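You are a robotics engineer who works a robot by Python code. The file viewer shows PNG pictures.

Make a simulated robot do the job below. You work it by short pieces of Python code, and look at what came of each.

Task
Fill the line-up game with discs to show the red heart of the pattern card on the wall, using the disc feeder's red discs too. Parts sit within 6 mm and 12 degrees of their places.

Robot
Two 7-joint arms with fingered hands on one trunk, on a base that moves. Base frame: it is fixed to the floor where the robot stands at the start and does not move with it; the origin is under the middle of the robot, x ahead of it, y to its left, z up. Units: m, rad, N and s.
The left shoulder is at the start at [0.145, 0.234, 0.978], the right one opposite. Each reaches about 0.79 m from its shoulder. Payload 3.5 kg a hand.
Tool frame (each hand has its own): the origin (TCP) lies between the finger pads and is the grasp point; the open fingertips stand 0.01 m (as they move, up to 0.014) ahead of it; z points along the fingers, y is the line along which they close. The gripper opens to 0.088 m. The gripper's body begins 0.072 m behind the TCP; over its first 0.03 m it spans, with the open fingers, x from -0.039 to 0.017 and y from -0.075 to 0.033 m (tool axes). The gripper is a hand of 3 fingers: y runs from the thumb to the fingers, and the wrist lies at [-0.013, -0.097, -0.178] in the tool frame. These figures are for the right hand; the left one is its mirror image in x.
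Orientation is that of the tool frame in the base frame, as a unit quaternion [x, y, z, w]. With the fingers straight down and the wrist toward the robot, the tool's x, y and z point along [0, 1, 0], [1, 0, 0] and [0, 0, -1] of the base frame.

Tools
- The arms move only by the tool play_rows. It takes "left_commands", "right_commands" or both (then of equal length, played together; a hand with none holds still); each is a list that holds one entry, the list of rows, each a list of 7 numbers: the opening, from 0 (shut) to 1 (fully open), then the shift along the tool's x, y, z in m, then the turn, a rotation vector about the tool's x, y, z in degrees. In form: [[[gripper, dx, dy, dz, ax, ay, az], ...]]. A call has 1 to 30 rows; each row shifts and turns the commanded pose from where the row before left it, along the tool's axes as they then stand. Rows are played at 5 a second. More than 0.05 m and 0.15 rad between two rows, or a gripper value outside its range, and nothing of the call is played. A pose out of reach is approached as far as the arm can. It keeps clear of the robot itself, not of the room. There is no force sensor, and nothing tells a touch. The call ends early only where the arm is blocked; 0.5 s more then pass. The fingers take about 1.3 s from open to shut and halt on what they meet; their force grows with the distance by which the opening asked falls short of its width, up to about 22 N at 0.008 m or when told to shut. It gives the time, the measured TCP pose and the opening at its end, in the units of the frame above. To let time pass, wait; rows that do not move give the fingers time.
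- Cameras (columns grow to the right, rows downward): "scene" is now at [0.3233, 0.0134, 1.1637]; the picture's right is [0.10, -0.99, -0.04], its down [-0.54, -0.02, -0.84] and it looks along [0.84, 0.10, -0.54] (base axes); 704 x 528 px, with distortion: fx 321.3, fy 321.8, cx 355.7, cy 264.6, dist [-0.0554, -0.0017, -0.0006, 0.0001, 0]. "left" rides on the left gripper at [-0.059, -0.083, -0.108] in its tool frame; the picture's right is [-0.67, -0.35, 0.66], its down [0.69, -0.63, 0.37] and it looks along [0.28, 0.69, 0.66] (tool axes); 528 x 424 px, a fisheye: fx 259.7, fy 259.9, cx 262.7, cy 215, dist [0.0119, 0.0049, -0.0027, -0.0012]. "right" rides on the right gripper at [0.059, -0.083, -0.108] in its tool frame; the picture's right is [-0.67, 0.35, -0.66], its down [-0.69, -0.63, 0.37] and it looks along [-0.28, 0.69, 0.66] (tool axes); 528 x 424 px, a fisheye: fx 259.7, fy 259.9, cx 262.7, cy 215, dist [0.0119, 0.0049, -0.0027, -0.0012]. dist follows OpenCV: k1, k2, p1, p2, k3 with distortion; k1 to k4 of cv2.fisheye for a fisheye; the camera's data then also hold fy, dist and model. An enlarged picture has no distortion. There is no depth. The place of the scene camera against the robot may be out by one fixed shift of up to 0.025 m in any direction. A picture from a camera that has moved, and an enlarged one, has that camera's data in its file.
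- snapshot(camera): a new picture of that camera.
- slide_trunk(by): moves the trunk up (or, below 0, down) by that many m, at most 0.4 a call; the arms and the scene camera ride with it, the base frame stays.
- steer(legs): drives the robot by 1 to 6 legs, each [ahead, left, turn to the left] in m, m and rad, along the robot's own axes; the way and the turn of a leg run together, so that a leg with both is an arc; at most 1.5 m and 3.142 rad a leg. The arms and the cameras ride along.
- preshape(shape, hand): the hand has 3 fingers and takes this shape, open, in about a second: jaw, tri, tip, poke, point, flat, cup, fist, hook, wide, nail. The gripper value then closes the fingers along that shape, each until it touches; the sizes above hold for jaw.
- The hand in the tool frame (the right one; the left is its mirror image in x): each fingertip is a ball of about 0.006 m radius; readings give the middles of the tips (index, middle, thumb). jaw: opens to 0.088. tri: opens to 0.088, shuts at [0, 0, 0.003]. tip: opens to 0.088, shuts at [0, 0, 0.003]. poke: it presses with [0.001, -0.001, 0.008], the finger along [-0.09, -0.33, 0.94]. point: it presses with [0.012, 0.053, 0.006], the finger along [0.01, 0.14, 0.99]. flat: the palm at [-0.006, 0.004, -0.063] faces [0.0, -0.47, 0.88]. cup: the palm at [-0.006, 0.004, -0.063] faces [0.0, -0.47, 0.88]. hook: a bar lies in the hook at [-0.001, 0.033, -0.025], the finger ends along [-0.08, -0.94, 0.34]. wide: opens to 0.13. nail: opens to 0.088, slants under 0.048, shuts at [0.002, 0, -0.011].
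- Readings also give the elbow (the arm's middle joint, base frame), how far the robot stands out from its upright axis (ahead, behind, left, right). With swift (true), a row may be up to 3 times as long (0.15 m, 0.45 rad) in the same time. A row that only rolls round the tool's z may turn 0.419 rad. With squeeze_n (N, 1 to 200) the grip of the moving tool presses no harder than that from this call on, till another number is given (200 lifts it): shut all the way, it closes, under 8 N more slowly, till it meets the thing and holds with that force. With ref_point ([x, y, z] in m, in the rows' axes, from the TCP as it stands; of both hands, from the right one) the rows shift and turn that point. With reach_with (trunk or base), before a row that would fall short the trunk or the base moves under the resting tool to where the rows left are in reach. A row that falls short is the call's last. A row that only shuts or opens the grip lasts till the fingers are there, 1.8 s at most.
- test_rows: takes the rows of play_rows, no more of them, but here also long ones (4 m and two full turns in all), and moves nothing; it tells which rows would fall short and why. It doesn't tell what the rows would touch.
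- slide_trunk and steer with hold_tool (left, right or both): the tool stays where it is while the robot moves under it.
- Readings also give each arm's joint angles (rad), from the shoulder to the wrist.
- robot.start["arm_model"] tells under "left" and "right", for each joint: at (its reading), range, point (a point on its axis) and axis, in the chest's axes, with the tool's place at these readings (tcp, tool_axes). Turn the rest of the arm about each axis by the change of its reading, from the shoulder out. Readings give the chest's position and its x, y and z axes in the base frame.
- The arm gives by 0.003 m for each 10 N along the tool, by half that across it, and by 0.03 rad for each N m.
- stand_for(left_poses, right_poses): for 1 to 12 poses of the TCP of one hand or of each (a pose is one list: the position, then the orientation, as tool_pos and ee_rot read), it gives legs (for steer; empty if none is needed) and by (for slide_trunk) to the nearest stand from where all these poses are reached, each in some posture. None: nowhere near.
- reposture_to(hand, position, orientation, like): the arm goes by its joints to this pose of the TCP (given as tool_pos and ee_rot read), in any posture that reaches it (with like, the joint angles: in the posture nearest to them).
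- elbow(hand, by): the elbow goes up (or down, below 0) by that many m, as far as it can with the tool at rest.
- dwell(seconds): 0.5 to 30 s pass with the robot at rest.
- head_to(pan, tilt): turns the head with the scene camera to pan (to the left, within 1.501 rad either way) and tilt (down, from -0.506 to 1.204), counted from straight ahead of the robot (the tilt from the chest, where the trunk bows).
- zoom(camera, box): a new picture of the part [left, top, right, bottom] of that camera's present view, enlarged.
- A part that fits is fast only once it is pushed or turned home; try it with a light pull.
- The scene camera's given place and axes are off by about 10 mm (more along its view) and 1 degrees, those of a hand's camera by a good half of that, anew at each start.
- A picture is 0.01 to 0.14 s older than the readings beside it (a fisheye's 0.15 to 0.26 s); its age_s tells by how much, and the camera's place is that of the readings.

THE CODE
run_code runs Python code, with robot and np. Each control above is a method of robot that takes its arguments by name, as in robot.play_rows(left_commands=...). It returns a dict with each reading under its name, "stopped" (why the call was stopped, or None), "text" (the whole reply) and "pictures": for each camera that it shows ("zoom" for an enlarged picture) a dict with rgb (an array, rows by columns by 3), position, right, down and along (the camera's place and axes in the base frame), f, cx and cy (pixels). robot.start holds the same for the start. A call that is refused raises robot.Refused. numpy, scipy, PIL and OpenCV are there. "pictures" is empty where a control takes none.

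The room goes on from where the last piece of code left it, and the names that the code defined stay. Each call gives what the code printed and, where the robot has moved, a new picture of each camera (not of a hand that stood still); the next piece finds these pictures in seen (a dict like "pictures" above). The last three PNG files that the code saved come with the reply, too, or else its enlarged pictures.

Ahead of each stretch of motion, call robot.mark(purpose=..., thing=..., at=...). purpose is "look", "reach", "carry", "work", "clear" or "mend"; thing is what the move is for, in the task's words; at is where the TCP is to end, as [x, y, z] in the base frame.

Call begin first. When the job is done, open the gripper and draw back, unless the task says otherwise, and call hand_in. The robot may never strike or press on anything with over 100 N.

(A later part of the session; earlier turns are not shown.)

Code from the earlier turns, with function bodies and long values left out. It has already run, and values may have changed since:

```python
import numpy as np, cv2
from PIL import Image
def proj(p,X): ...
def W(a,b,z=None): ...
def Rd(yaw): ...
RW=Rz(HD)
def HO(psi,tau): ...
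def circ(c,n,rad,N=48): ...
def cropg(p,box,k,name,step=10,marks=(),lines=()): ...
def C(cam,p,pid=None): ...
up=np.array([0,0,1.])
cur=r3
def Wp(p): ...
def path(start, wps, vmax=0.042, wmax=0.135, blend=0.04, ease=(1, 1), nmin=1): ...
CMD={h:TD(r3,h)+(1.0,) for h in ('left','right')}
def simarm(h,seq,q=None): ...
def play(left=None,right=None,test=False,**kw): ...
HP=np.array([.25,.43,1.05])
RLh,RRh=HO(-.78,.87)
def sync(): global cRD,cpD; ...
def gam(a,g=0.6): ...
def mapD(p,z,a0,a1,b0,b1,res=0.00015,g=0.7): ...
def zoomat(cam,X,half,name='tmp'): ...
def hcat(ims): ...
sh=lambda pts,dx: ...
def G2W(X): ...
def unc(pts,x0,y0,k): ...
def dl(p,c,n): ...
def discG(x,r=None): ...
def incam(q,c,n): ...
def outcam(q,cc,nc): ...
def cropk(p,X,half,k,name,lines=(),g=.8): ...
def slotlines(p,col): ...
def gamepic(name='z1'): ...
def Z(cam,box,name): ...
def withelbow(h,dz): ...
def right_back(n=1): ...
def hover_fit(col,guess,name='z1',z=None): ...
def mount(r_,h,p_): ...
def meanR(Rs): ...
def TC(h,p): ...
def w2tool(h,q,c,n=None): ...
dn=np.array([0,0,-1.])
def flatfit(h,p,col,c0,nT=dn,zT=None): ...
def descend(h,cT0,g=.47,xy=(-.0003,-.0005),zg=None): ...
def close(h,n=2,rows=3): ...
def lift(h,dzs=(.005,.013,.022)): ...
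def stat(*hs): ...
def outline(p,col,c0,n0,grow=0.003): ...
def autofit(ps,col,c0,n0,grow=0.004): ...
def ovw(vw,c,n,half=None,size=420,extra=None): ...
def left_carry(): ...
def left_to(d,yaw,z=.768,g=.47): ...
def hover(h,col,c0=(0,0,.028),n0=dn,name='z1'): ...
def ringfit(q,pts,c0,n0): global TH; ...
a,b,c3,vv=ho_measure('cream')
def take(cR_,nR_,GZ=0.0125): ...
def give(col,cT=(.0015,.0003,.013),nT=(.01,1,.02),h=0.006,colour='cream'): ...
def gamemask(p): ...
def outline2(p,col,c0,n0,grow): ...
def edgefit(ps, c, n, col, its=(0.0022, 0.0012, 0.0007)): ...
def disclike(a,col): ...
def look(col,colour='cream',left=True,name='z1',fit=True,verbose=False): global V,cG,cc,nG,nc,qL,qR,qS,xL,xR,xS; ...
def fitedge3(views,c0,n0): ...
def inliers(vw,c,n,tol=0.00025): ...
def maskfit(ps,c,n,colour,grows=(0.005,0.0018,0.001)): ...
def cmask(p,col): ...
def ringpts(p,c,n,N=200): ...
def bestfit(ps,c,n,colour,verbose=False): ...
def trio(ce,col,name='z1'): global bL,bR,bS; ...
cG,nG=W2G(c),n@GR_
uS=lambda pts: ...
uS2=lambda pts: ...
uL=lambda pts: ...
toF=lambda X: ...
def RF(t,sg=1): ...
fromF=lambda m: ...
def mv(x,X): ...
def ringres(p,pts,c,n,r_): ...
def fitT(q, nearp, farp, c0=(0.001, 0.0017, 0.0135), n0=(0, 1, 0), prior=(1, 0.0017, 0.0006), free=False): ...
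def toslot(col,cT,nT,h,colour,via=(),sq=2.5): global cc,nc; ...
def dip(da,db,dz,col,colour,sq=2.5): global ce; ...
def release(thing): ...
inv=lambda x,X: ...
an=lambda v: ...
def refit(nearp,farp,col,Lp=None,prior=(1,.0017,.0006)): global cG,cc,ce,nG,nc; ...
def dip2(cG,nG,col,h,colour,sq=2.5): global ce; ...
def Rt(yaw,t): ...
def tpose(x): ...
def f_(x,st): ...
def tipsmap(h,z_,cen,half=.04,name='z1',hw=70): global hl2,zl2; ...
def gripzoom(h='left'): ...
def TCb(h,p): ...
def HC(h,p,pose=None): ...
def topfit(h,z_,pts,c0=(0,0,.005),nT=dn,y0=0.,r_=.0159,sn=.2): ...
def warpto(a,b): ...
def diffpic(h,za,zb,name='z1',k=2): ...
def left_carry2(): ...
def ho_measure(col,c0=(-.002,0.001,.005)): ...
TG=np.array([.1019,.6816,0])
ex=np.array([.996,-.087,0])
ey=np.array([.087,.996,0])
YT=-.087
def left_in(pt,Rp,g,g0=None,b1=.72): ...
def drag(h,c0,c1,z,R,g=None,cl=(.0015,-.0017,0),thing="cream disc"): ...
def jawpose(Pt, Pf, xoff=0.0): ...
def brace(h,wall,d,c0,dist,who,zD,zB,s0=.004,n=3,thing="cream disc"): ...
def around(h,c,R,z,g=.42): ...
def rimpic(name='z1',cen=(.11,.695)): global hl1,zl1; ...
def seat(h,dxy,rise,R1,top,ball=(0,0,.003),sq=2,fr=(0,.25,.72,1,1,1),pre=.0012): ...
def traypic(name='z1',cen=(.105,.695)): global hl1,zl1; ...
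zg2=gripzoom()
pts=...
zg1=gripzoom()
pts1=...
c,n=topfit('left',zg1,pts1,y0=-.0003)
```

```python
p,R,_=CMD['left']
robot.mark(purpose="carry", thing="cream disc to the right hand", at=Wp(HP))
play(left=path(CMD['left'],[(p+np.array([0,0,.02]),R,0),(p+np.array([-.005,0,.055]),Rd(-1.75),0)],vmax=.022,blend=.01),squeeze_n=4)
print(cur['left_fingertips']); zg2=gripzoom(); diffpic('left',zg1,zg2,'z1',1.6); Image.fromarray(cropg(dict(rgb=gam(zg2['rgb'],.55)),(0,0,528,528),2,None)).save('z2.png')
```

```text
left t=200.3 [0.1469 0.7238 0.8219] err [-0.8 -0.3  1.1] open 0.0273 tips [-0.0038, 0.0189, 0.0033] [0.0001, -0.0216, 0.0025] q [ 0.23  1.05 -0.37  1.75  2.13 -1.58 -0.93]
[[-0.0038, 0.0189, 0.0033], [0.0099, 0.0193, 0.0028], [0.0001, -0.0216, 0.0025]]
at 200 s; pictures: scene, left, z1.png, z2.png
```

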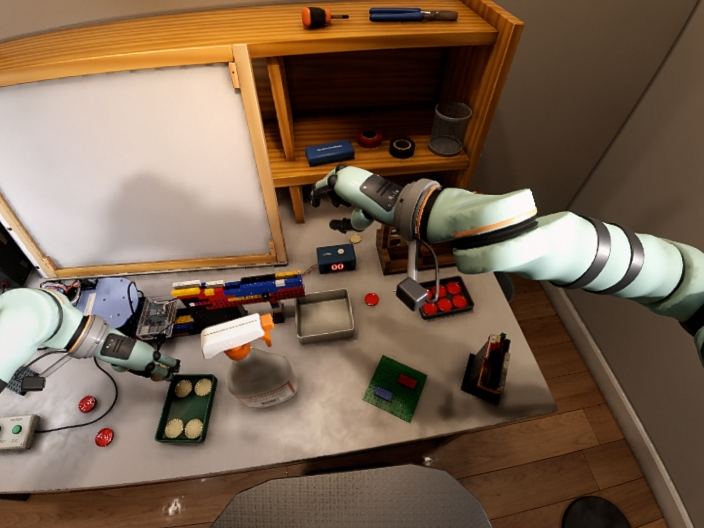

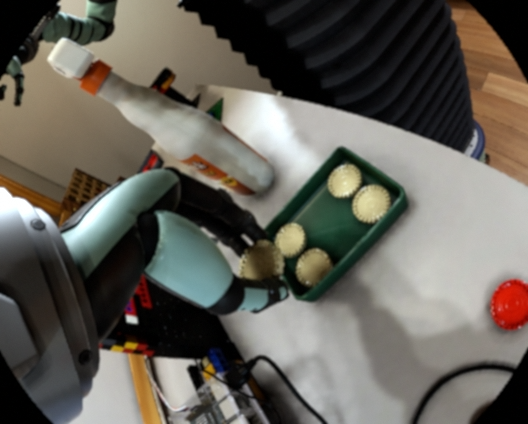

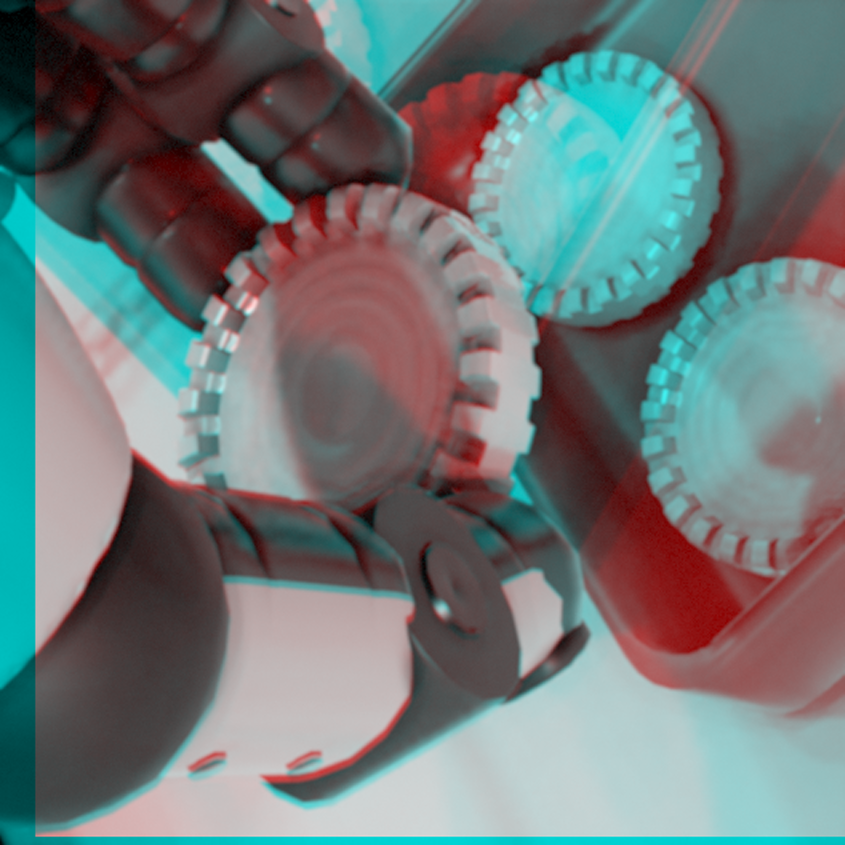

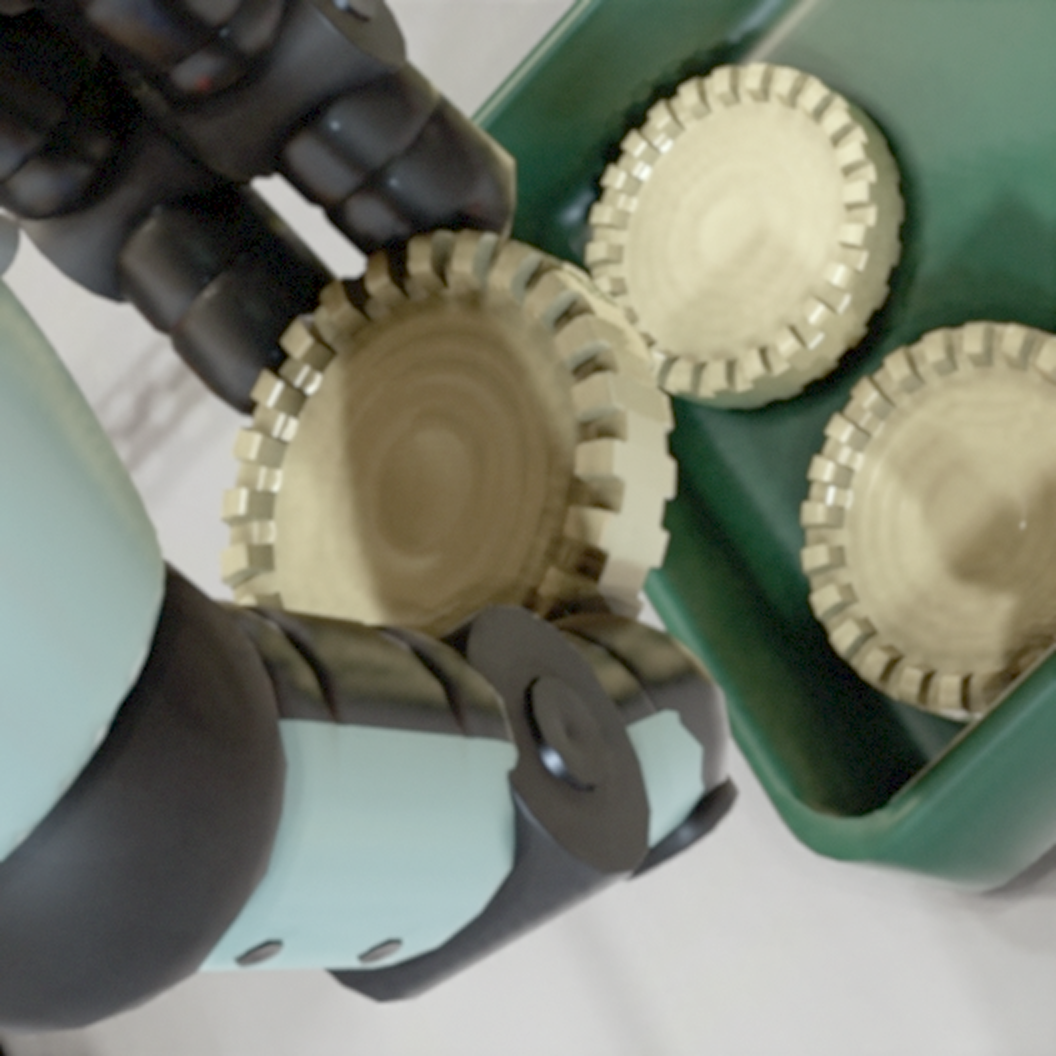

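```python
sync()
seq=path(CMD['left'],[((.17,.73,.93),Rd(-1.2),0),((.21,.70,1.055),RLh,0)],vmax=.033,wmax=.115); q=simarm('left',seq)
s2=path(seq[-1],[(HP,RLh,0)],vmax=.035); simarm('left',s2,q)
play(left=seq,squeeze_n=4); print(cur['left_fingertips'])
zg3=gripzoom(); diffpic('left',zg2,zg3,'z1',1.6)
```

```text
left 15 rows; bottle 0.122 margin 0.02 err 0.0002 |q6| 1.31 dq 0.12 [ 0.59  1.33 -0.41  1.61  2.84 -1.56  0.24] elbow [-0.04  0.94  1.14]
left 10 rows; bottle 0.111 margin 0.05 err 0.0002 |q6| 1.13 dq 0.08 [ 1.04  0.8  -0.78  1.64  2.19 -1.13  0.64] elbow [0.1  0.81 1.1 ]
left t=204.4 [0.2107 0.6988 1.0541] err [ 0.7 -1.2 -0.9] open 0.0264 tips [-0.0054, 0.0181, 0.0023] [-0.001, -0.0214, 0.0028] q [ 0.56  1.3  -0.35  1.6   2.81 -1.6   0.28]
[[-0.0054, 0.0181, 0.0023], [0.0086, 0.0191, 0.003], [-0.001, -0.0214, 0.0028]]
at 204 s; pictures: scene, left, z1.png
```

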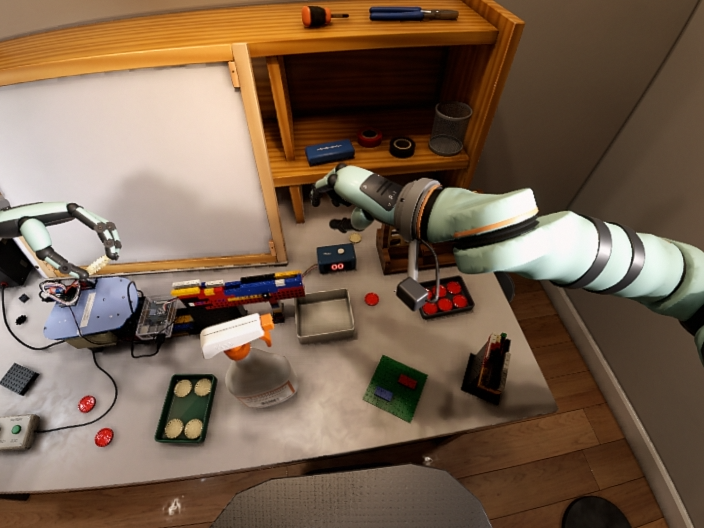

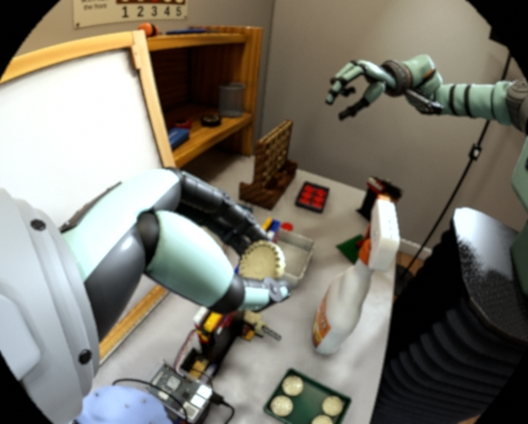

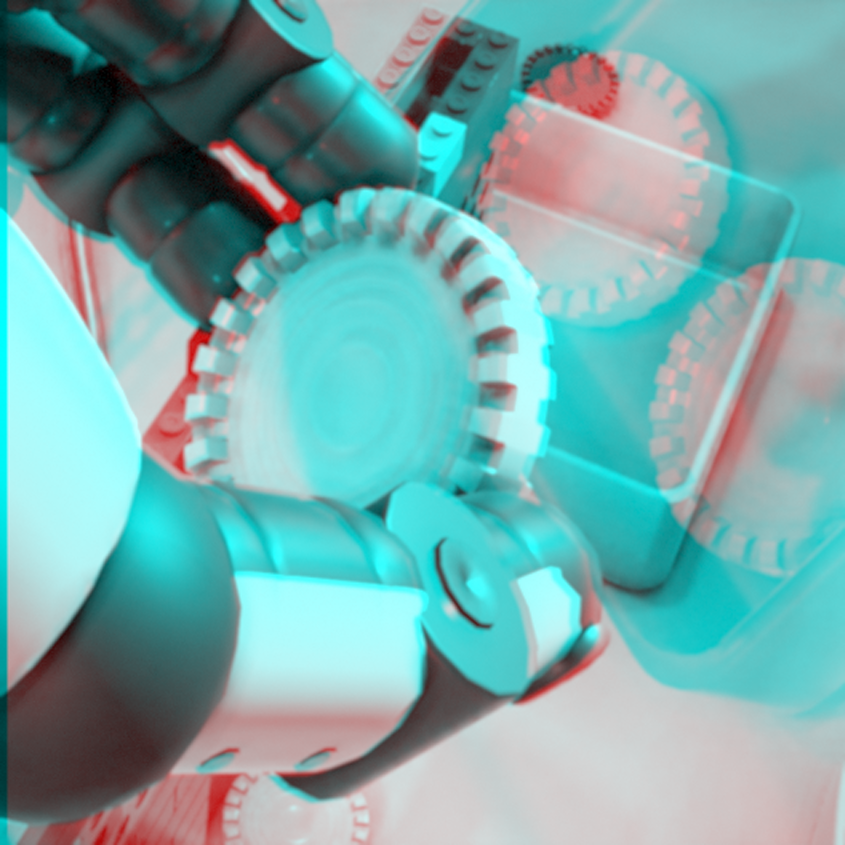

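```python
play(left=path(CMD['left'],[(HP,RLh,0)],vmax=.035),squeeze_n=4)
a,b,r_,vv=ho_measure('cream',(.003,.001,.004))
Image.fromarray(hcat([gam(v_[0][0]['rgb'],.7) for v_ in vv[1:]])).save('z2.png')
```

```text
left t=207.6 [0.2496 0.4307 1.0502] err [-0.4  0.7  0.2] open 0.0264 tips [-0.0054, 0.0181, 0.0023] [0.0003, -0.0215, 0.0025] q [ 1.01  0.78 -0.72  1.65  2.17 -1.18  0.66]
Traceback (most recent call last):
  File "code179", line 2, in <module>
    a,b,r_,vv=ho_measure('cream',(.003,.001,.004))
              ~~~~~~~~~~^^^^^^^^^^^^^^^^^^^^^^^^^^
  File "code156", line 12, in ho_measure
    cR,nR,e3,v3=autofit([TC('right',pR)],col,a[0],a[1],0.005)
                ~~~~~~~^^^^^^^^^^^^^^^^^^^^^^^^^^^^^^^^^^^^^^
  File "code80", line 17, in autofit
    vw=[(p,outline(p,col,c,n,g)) for p in ps]; c,n,_,_,e=fitedge2(vw,c,n)
           ~~~~~~~^^^^^^^^^^^^^
  File "code80", line 10, in outline
    n,lab,st,ce_=cv2.connectedComponentsWithStats(m); big=st[1:,4].max()
                                                          ~~~~~~~~~~~~^^
ValueError: zero-size array to reduction operation maximum which has no identity
at 208 s; pictures: scene, left, 634_zoom.png, 636_zoom.png, 638_zoom.png
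```

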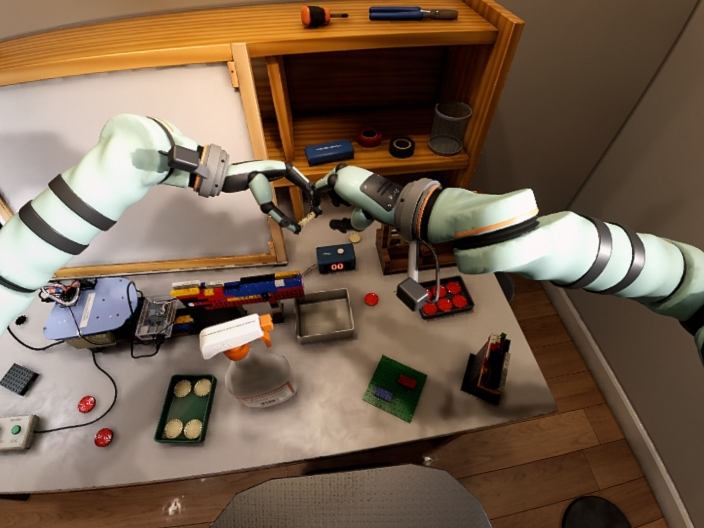

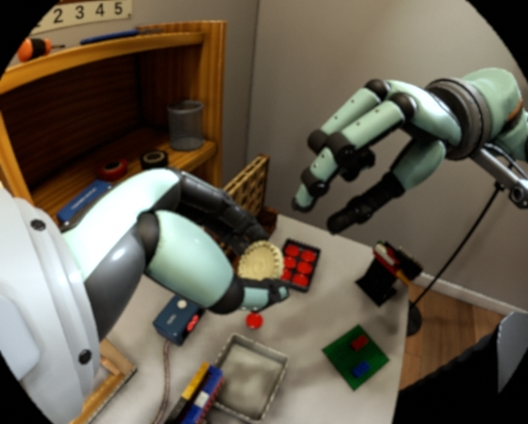

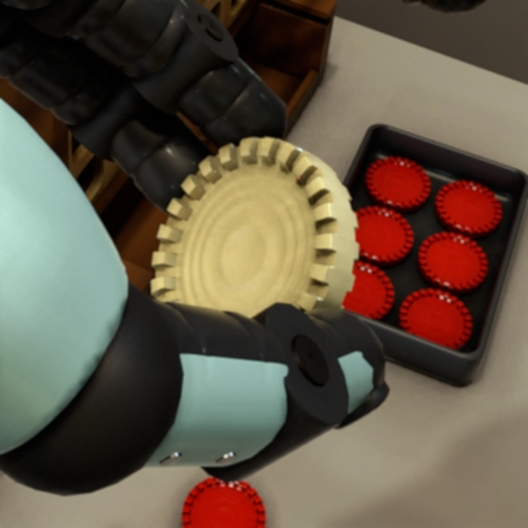

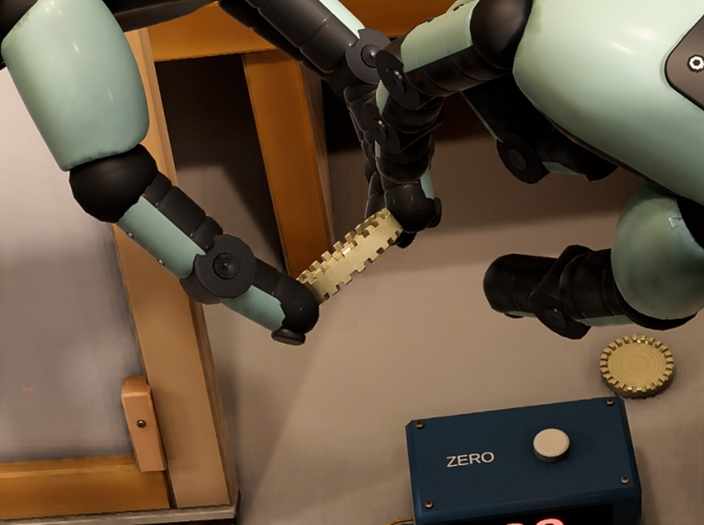

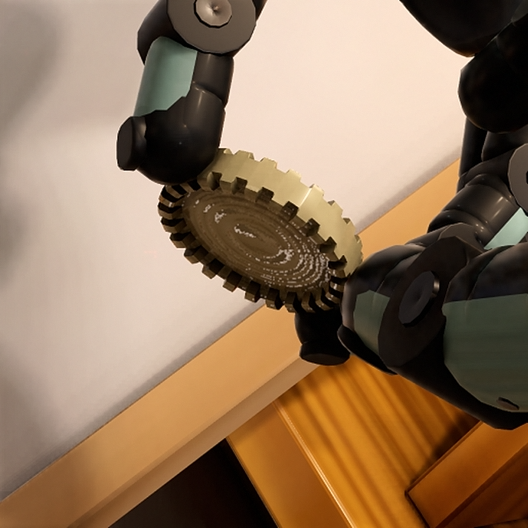

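```python
def ho_pics(cL=(.002,-.0003,.0025)):
    global hpR,hpS,aH
    pr_,Rr_,_=CMD['right']; pl_,Rl_,_=CMD['left']; X=pl_+Rl_@np.array(cL)
    hpR=zoomat('right',W(*X),44); hpS=zoomat('scene',W(*X),44); aH=(Rr_.T@(X-pr_),-Rr_.T@Rl_[:,2]); print('nominal in right frame',np.round(aH[0]*1e3,1),np.round(aH[1],3))
    q=TC('right',hpR); uv=proj(q,aH[0]); global bH; x0,y0=int(uv[0]-150),int(uv[1]-130); bH=(x0,y0,3)
    u2=proj(C('scene',hpS),W(*X)); x1,y1=int(u2[0]-100),int(u2[1]-130)
    Image.fromarray(hcat([cropg(dict(rgb=gam(hpR['rgb'],.6)),(x0,y0,x0+300,y0+260),3,None,lines=dl(q,*aH)),cropg(dict(rgb=gam(hpS['rgb'],.6)),(x1,y1,x1+230,y1+260),3,None,lines=dl(C('scene',hpS),W(*X),-RW@Rl_[:,2]),marks=[proj(C('scene',hpS),W(*(pr_+Rr_@np.array(t_)))) for t_ in cur['right_fingertips'][::2]])])).save('z1.png')
ho_pics()
```

```text
nominal in right frame [ 0.3  5.5 50. ] [0. 1. 0.]
at 208 s; pictures: z1.png
```

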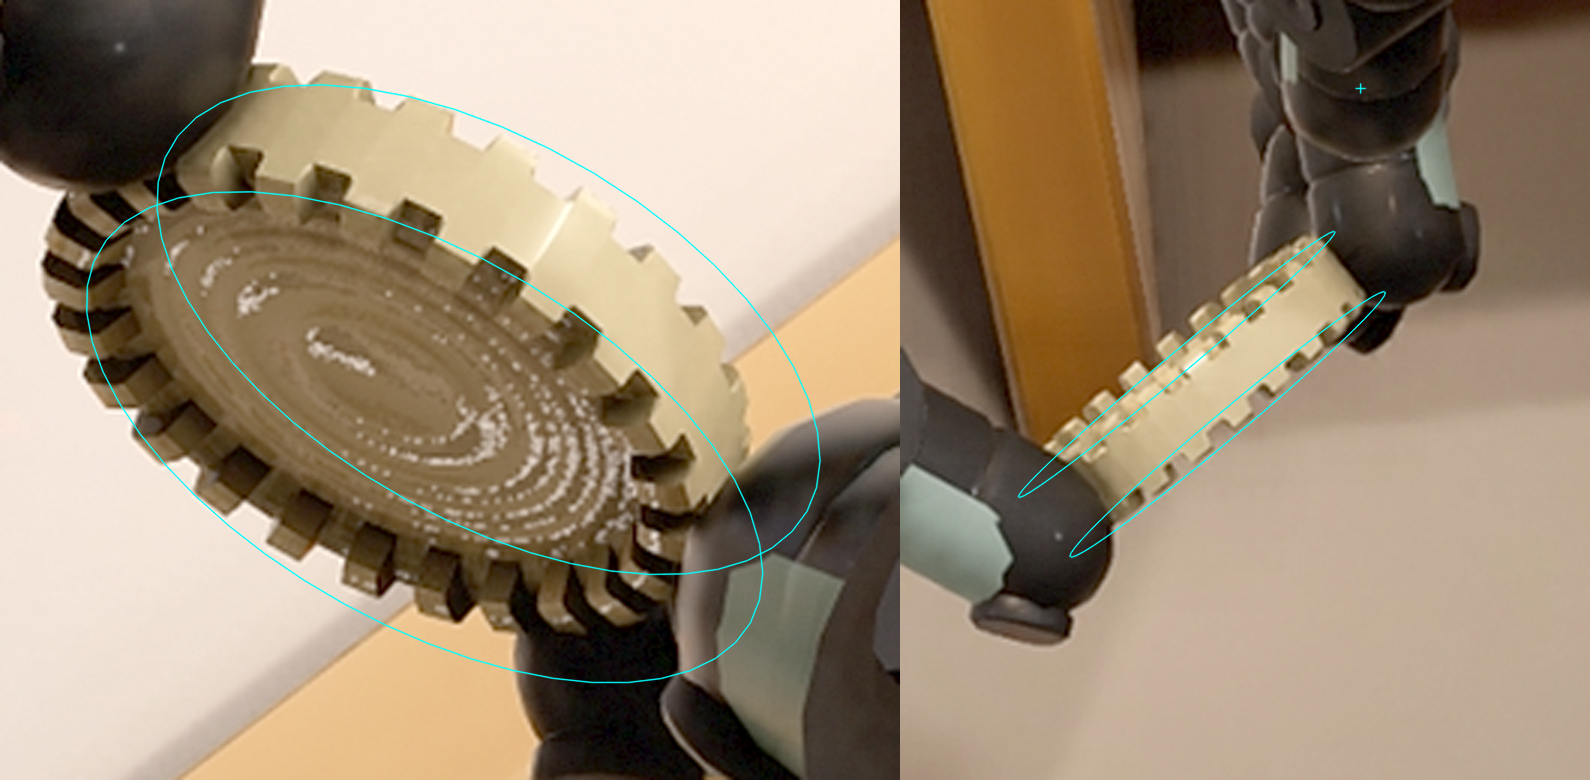

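```python
nearp=unc([(43,265),(55,215),(90,195),(185,165),(215,175),(262,178),(300,182),(350,197),(390,215),(435,238),(478,262),(520,292),(555,322),(595,358),(622,395),(650,425),(670,490),(675,530),(672,590),(640,622),(585,632),(520,632),(460,622),(415,605),(380,595),(343,578),(298,560),(268,545),(225,515),(195,492),(160,462),(132,435),(105,405),(85,380),(62,350),(47,300)],*bH)
farp=unc([(255,64),(285,66),(325,70),(360,78),(410,96),(447,112),(500,135),(533,152),(583,187),(610,208),(652,245),(680,278),(707,312),(725,340),(745,385),(752,420)],*bH)
q=TC('right',hpR); c,n=fitT(q,nearp,farp,aH[0],aH[1],prior=(1,aH[0][1]+.0014,.0006))
Image.fromarray(ovw([(q,nearp+farp)],c,n,size=600)[0]).save('z2.png')
```

```text
c [ 1.8   7.63 54.46] n [ 0.011  1.    -0.014] r 15.75 t 5.84 rms 1.31
at 208 s; pictures: z2.png
```

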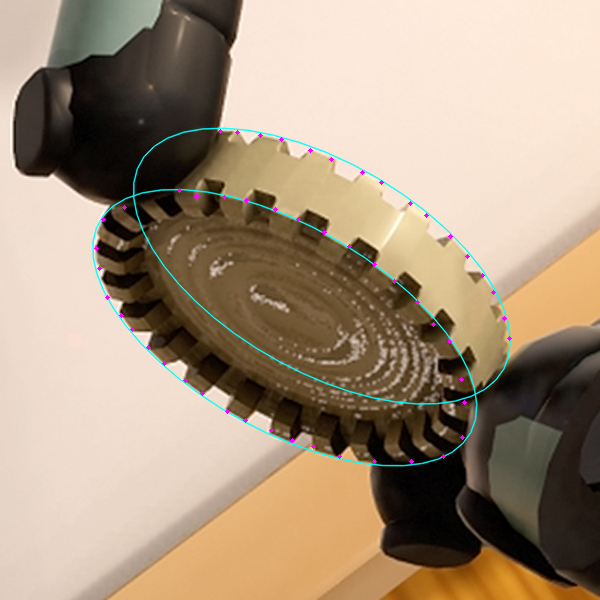

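```python
HOFF=np.array([.0018,-.0003,.0036])
take(aH[0]+HOFF,(.005,1,-.005),GZ=.0118)
print(cur['right_fingertips'])
```

```text
right t=209.1 [0.2457 0.4254 1.052 ] err [ 1.3 -1.9 -1.2] open 0.0223 tips [0.0, 0.017, 0.0029] [0.0002, -0.0184, 0.0019] q [ 0.89  0.79 -0.88  2.18  0.53 -0.83  1.07]
right t=210.8 [0.2457 0.4254 1.0521] err [ 1.3 -1.9 -1.1] open 0.0013 tips [0.0023, 0.0081, 0.0044] [0.0006, -0.0073, 0.0029] q [ 0.89  0.79 -0.88  2.18  0.53 -0.83  1.07]
[[0.0023, 0.0081, 0.0044], [-0.0073, -0.0027, -0.0424], [0.0006, -0.0073, 0.0029]]
at 211 s; pictures: scene, right, z1.png
```

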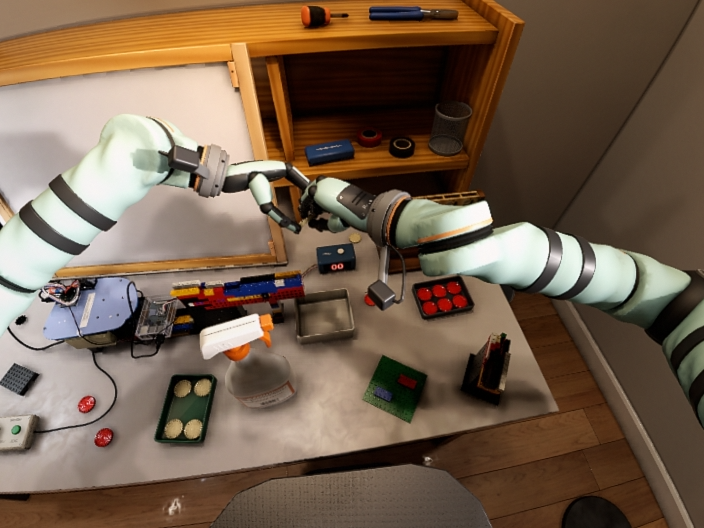

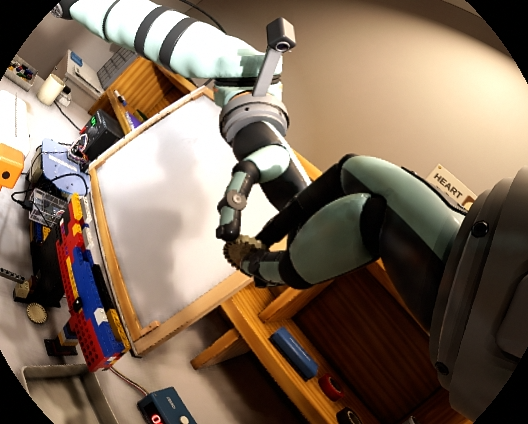

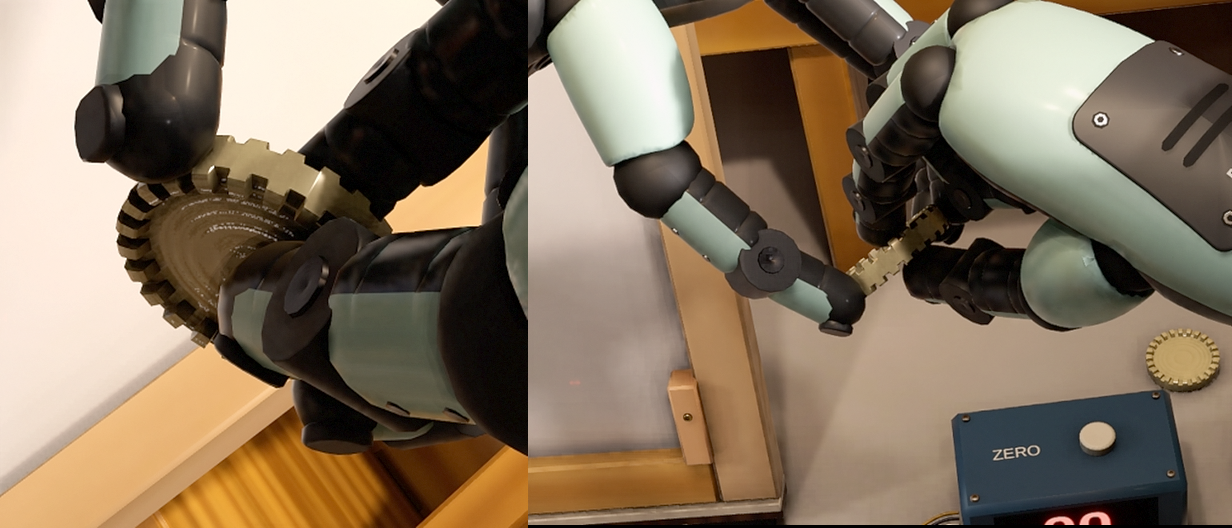

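```python
give(1,cT=(.001,.0017,.0125),nT=(.01,1,.025),h=.004,colour='cream')
look(1,'cream',fit=False); ce=G2W(cG); trio(ce,1,'z2')
```

```text
left t=213.0 [0.2791 0.4612 1.0447] err [-0.7  1.2 -1.7] open 0.0413 tips [-0.0049, 0.0256, 0.0024] [0.0004, -0.0267, 0.0026] q [ 1.02  0.78 -0.69  1.51  2.28 -1.28  0.56]
right 11 rows; bottle 0.097 margin 0.33 err 0.0001 |q6| 0.87 dq 0.13 [ 1.15  0.74 -0.95  1.48  1.15 -1.43  1.32] elbow [0.08 0.05 1.12]
right t=215.7 [0.392  0.2499 0.9523] err [-0.8  0.9 -1.4] open 0.0011 tips [0.0023, 0.0081, 0.0044] [0.0011, -0.0078, 0.0031] q [ 1.15  0.74 -0.96  1.47  1.15 -1.42  1.32]
disc mm [-0.31 -0.74 18.73] n [ 0.001  1.    -0.004] foot w -0.80 h 2.73 med 0.00
at 216 s; pictures: scene, right, left, z1.png, z2.png
```

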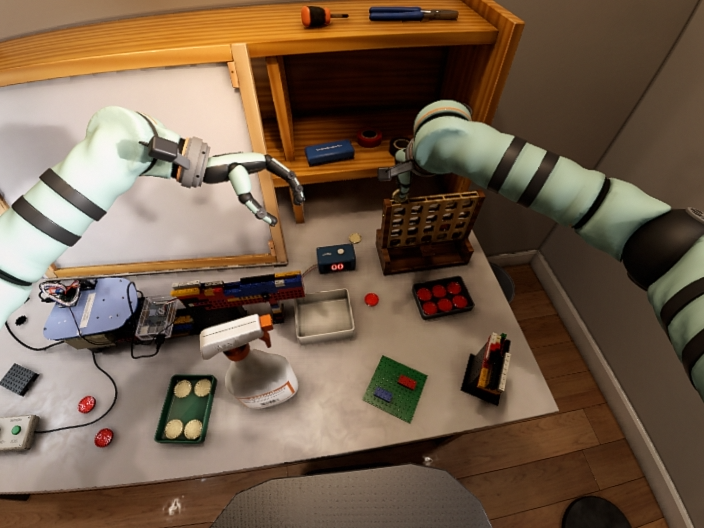

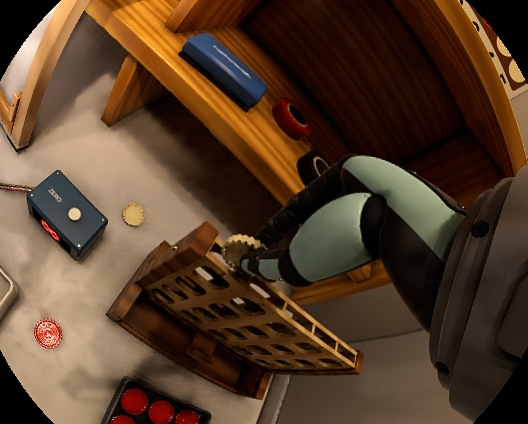

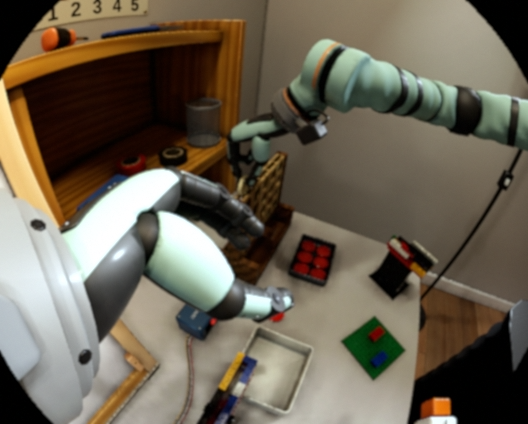

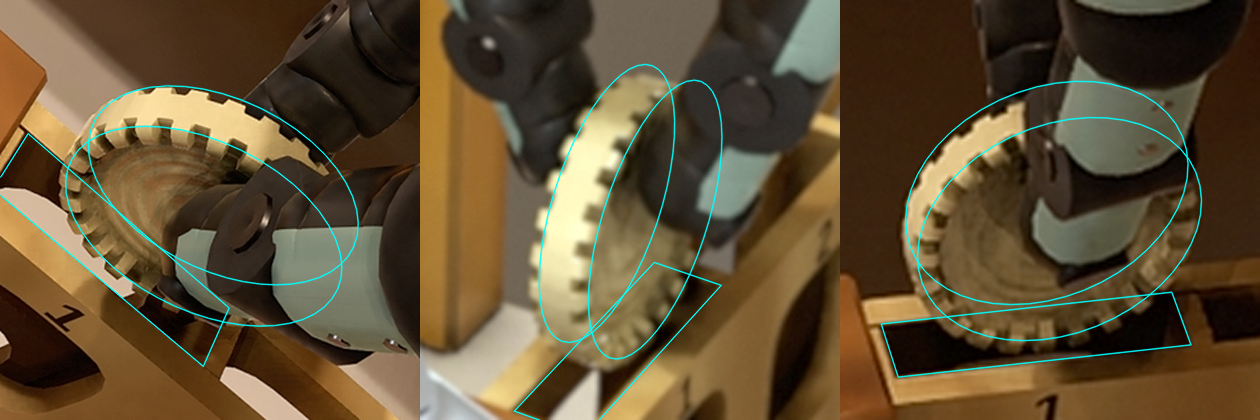

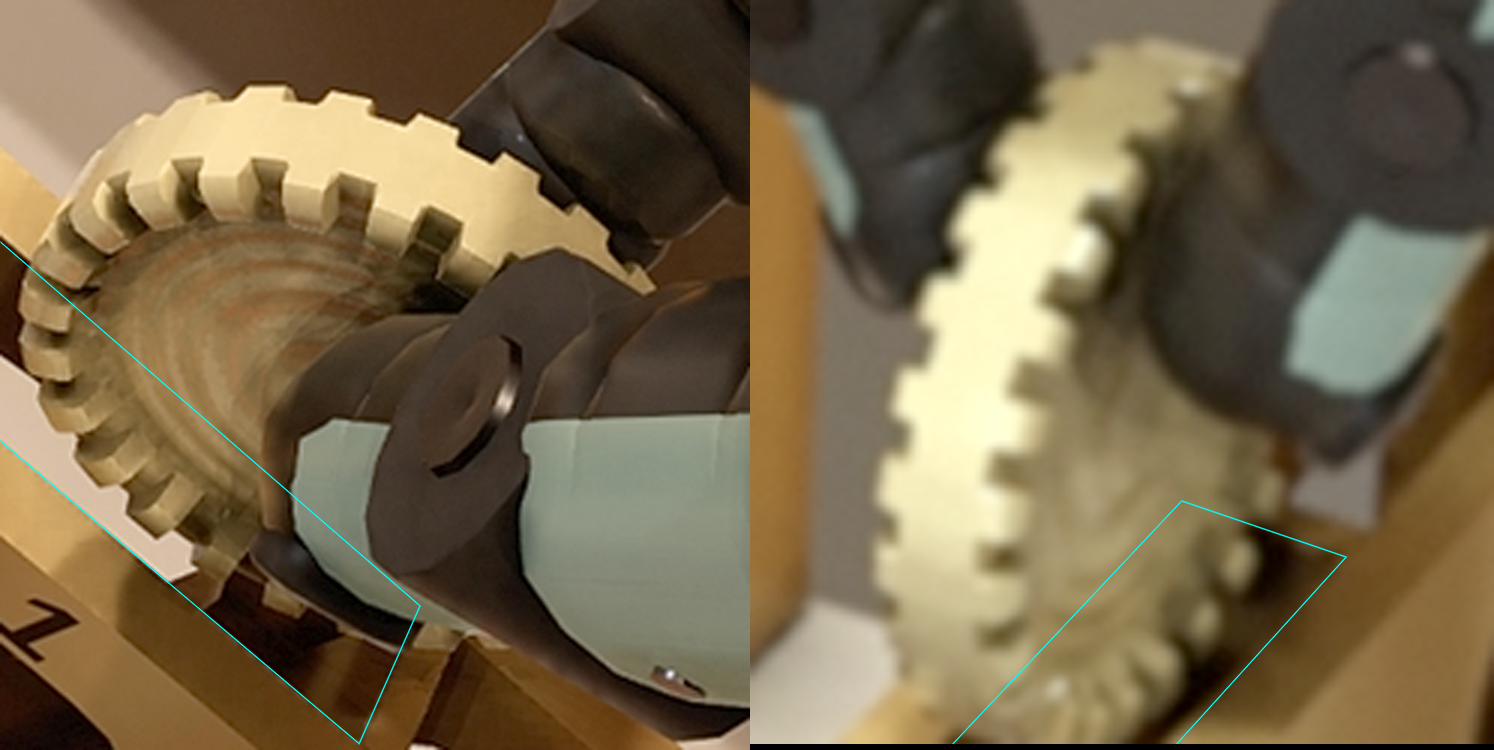

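```python
refit([(20,335),(25,280),(45,245),(72,215),(95,200),(130,190),(160,180),(198,180),(240,180),(283,187),(325,195),(370,207),(412,225),(28,372),(42,410),(76,455),(100,485),(130,515),(160,540),(195,568),(265,598),(295,615),(420,648)],
      [(135,120),(175,103),(212,90),(250,85),(290,87),(335,89),(370,98),(420,113),(455,130),(507,152),(538,178),(577,205),(605,232),(652,282)],1,
      [(1145,40),(1095,50),(1040,90),(995,150),(950,225),(920,305),(893,390),(876,480),(874,570),(880,635),(905,680),(1140,735),(1180,690),(1215,625),(1255,560),(1283,490)])
```

```text
c [ 1.16  1.85 13.91] n [-0.002  0.999  0.041] r 15.87 t 5.96 rms 0.57
R  u -0.48 w -0.56 n [ 0.013  1.    -0.019] foot w -0.87 h 1.32
RL u 0.23 w 0.61 n [ 0.015  1.    -0.027] foot w 0.17 h -0.12
at 216 s; pictures: z1.png
```

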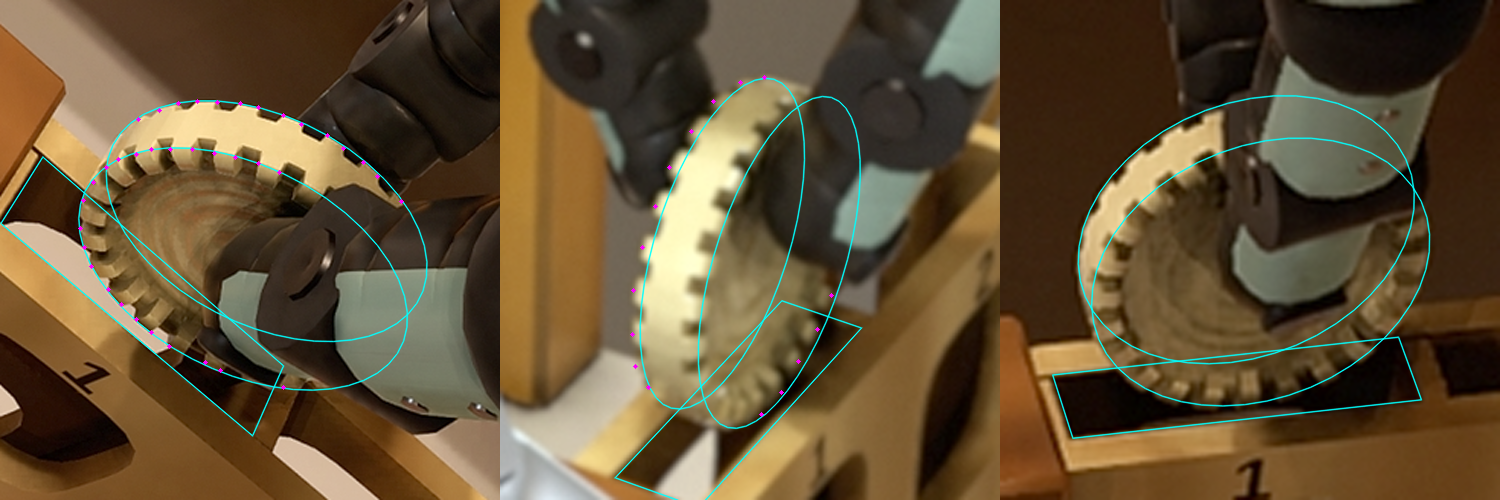

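```python
def sink(da,db,dz,col,colour,sq=2.5):
    global ce
    p,R,g=CMD['right']; l=np.array([da,db,0])
    play(right=[(p+l+[0,0,dz*f],R,0) for f in (.14,.36,.7,1)],squeeze_n=sq)
    look(col,colour,fit=False); ce=G2W(cG)
sink(.0003,0,-.0125,1,'cream')
zT=zoomat('scene',W(.105,.70,.75),48); sT=dict(C('scene',zT))
Image.fromarray(hcat([mapD(sT,.745,.03,.18,.64,.76,res=.0002,g=.55),mapD(sT,.7565,.03,.18,.64,.76,res=.0002,g=.55)])).save('z2.png')
```

```text
right t=217.0 [0.3934 0.2488 0.9415] err [ 0.3 -0.2  0.3] open 0.0002 tips [0.0023, 0.0081, 0.0044] [0.0003, -0.0069, 0.0031] q [ 1.14  0.73 -0.96  1.45  1.12 -1.4   1.31]
disc mm [-0.33  0.5   7.01] n [ 0.014  1.    -0.018] foot w 0.22 h -8.99 med 0.00
at 217 s; pictures: scene, right, z1.png, z2.png
```

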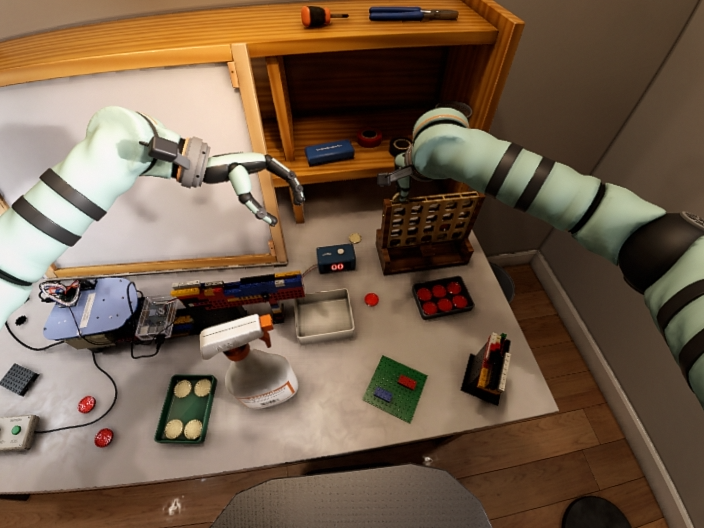

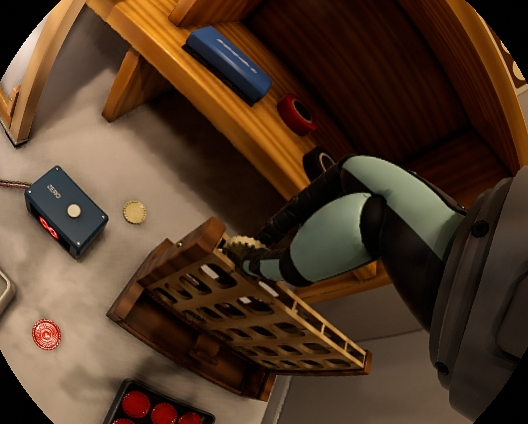

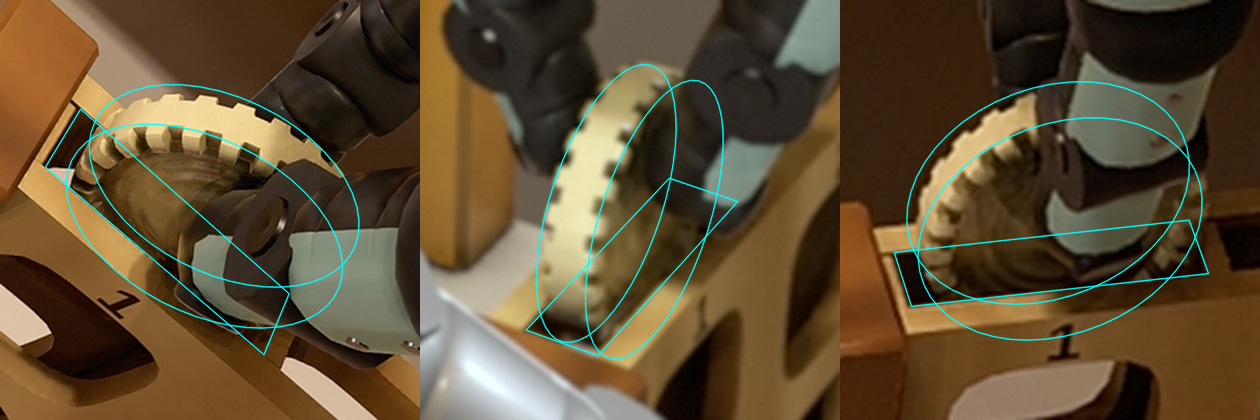

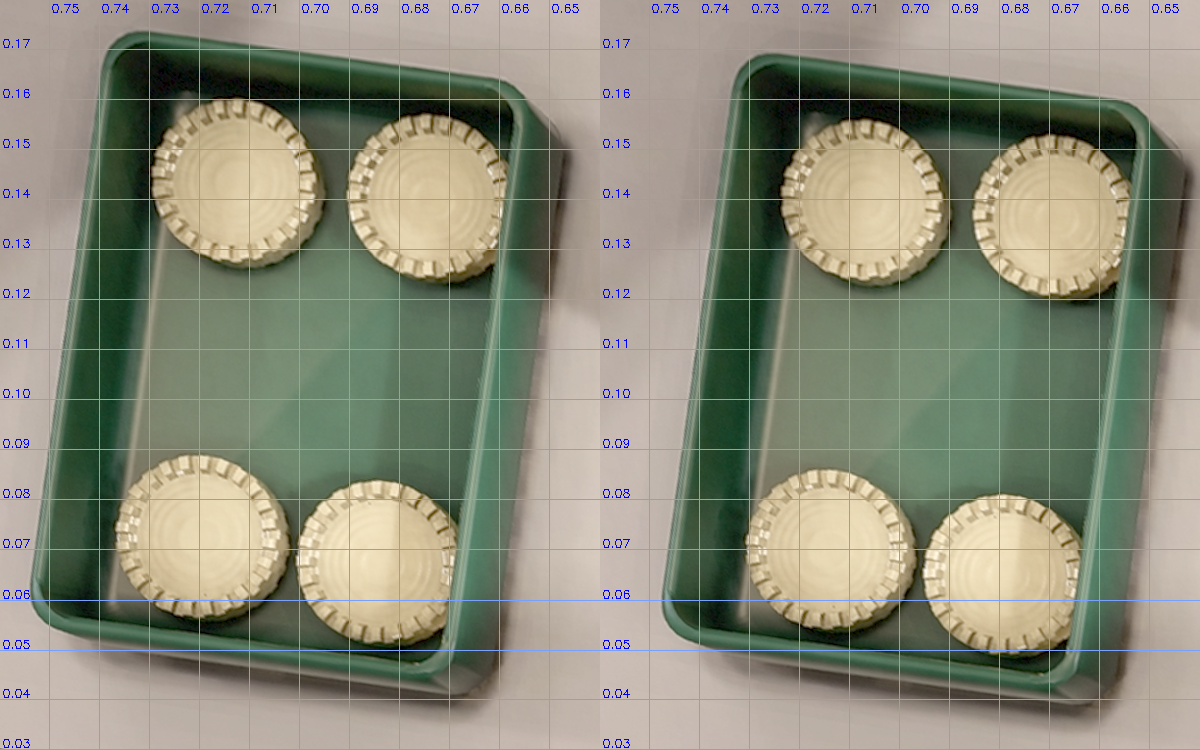

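```python
def trayframe(cen,yt):
    global TG,ex,ey,YT
    TG=np.array([cen[0],cen[1],0.]); YT=yt; ex=np.array([np.cos(yt),np.sin(yt),0]); ey=np.array([-ex[1],ex[0],0])
trayframe((.1040,.6970),-.127)
tq=lambda x,y,z=0:TG+ex*x*1e-3+ey*y*1e-3+up*z
c1=np.array([.1425,.712,0]); print('c1 rel',(c1-TG)@ex,(c1-TG)@ey)
def left_in(pt,Rp,g,b1=.72,a1=.16):
    yaw=np.arctan2(Rp[1,1],Rp[0,1])
    return [(p,R,g) for p,R,_ in path(CMD['left'],[((.25,.66,1.06),HO(-.6,.3)[0],g),((a1,b1,.93),Rd(-.45+yaw*.5),g),(pt+np.array([.005,.005,.045]),Rp,g),(pt,Rp,g)])]
sync()
wall=c1+ex*(.057-(c1-TG)@ex); Pp=jawpose(c1-ex*.004+up*.755,wall-ex*.008+up*.7585,.001); print(Pp[0],Pp[2])
seq=left_in(Pp[0]+up*.014,Pp[1],Pp[2],a1=.18); q=simarm('left',seq)
for yaw,P_ in ((YT,tq(14,14,.752)),(YT,tq(52,30,.766)),(YT,tq(-14,18,.752)),(YT,tq(-38,18,.76)),(YT,tq(-38,-18,.76))):
    print(yaw,np.round(P_,3),end=' '); simarm('left',path(seq[-1],[(np.array(P_),Rd(yaw),.4)]),q)
```

```text
c1 rel 0.036290050670352965 0.01975556180783564
[0.1461 0.7105 0.7597] 0.049109919274428
left 15 rows; bottle 0.068 margin 0.20 err 0.0002 |q6| 0.83 dq 0.31 [-0.2   0.96 -0.47  2.14  0.16 -0.85  1.22] elbow [-0.2   0.91  1.01]
-0.127 [0.12  0.709 0.752] left 4 rows; bottle 0.066 margin 0.37 err 0.0001 |q6| 0.88 dq 0.10 [-0.12  1.01 -0.56  2.14  0.42 -1.02  1.2 ] elbow [-0.18  0.92  1.02]
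-0.127 [0.159 0.72  0.766] left 4 rows; bottle 0.068 margin 0.38 err 0.0002 |q6| 0.88 dq 0.15 [ 0.    1.06 -0.56  2.08  0.55 -1.01  1.17] elbow [-0.14  0.92  1.03]
-0.127 [0.092 0.717 0.752] left 4 rows; bottle 0.069 margin 0.33 err 0.0001 |q6| 0.87 dq 0.07 [-0.22  1.04 -0.53  2.19  0.35 -0.98  1.22] elbow [-0.2   0.92  1.03]
-0.127 [0.069 0.72  0.76 ] left 4 rows; bottle 0.070 margin 0.26 err 0.0001 |q6| 0.87 dq 0.06 [-0.32  1.06 -0.5   2.25  0.31 -0.97  1.24] elbow [-0.22  0.93  1.04]
-0.127 [0.064 0.684 0.76 ] left 4 rows; bottle 0.062 margin 0.22 err 0.0002 |q6| 0.89 dq 0.10 [-0.29  0.95 -0.55  2.29  0.29 -1.11  1.24] elbow [-0.22  0.91  1.01]
at 217 s; pictures: none, as the robot has not moved
```

```python
s1=release("cream disc in column 1"); play(right=s1[:2])
Pp=jawpose(c1-ex*.006+up*.755,wall-ex*.008+up*.7585,.001)
robot.mark(purpose="reach", thing="cream disc in the green tray", at=Wp(Pp[0]))
seqL=left_in(Pp[0]+up*.012,Pp[1],Pp[2],a1=.18); seqR=right_back(len(seqL))
print('min TCP distance',min(np.linalg.norm(a_[0]-b_[0]) for a_,b_ in zip(seqL,seqR)))
play(left=seqL,right=seqR); print(cur['left_fingertips']); traypic(); rimpic('z2')
```

```text
right t=218.8 [0.393  0.2488 0.9486] err [-0.1 -0.2 -0.6] open 0.0219 tips [0.0007, 0.0175, 0.003] [-0.0012, -0.0183, 0.0032] q [ 1.15  0.74 -0.96  1.46  1.14 -1.41  1.31]
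min TCP distance 0.2651983890130947
left t=222.8 [0.1463 0.7157 0.7722] err [1.1 5.  0.5] open 0.0062 tips [-0.005, 0.0085, 0.0037] [0.0001, -0.0098, 0.0037] q [-0.19  0.94 -0.45  2.12  0.24 -0.86  1.14]
right t=222.8 [0.2242 0.4043 1.0838] err [0.2 0.7 2.3] open 0.0219 tips [0.0007, 0.0175, 0.003] [-0.0009, -0.0176, 0.0032] q [ 0.87  0.87 -0.78  2.3   0.66 -0.9   1.06]
[[-0.005, 0.0085, 0.0037], [0.0088, 0.0091, 0.0039], [0.0001, -0.0098, 0.0037]]
at 223 s; pictures: scene, right, left, z1.png, z2.png
```

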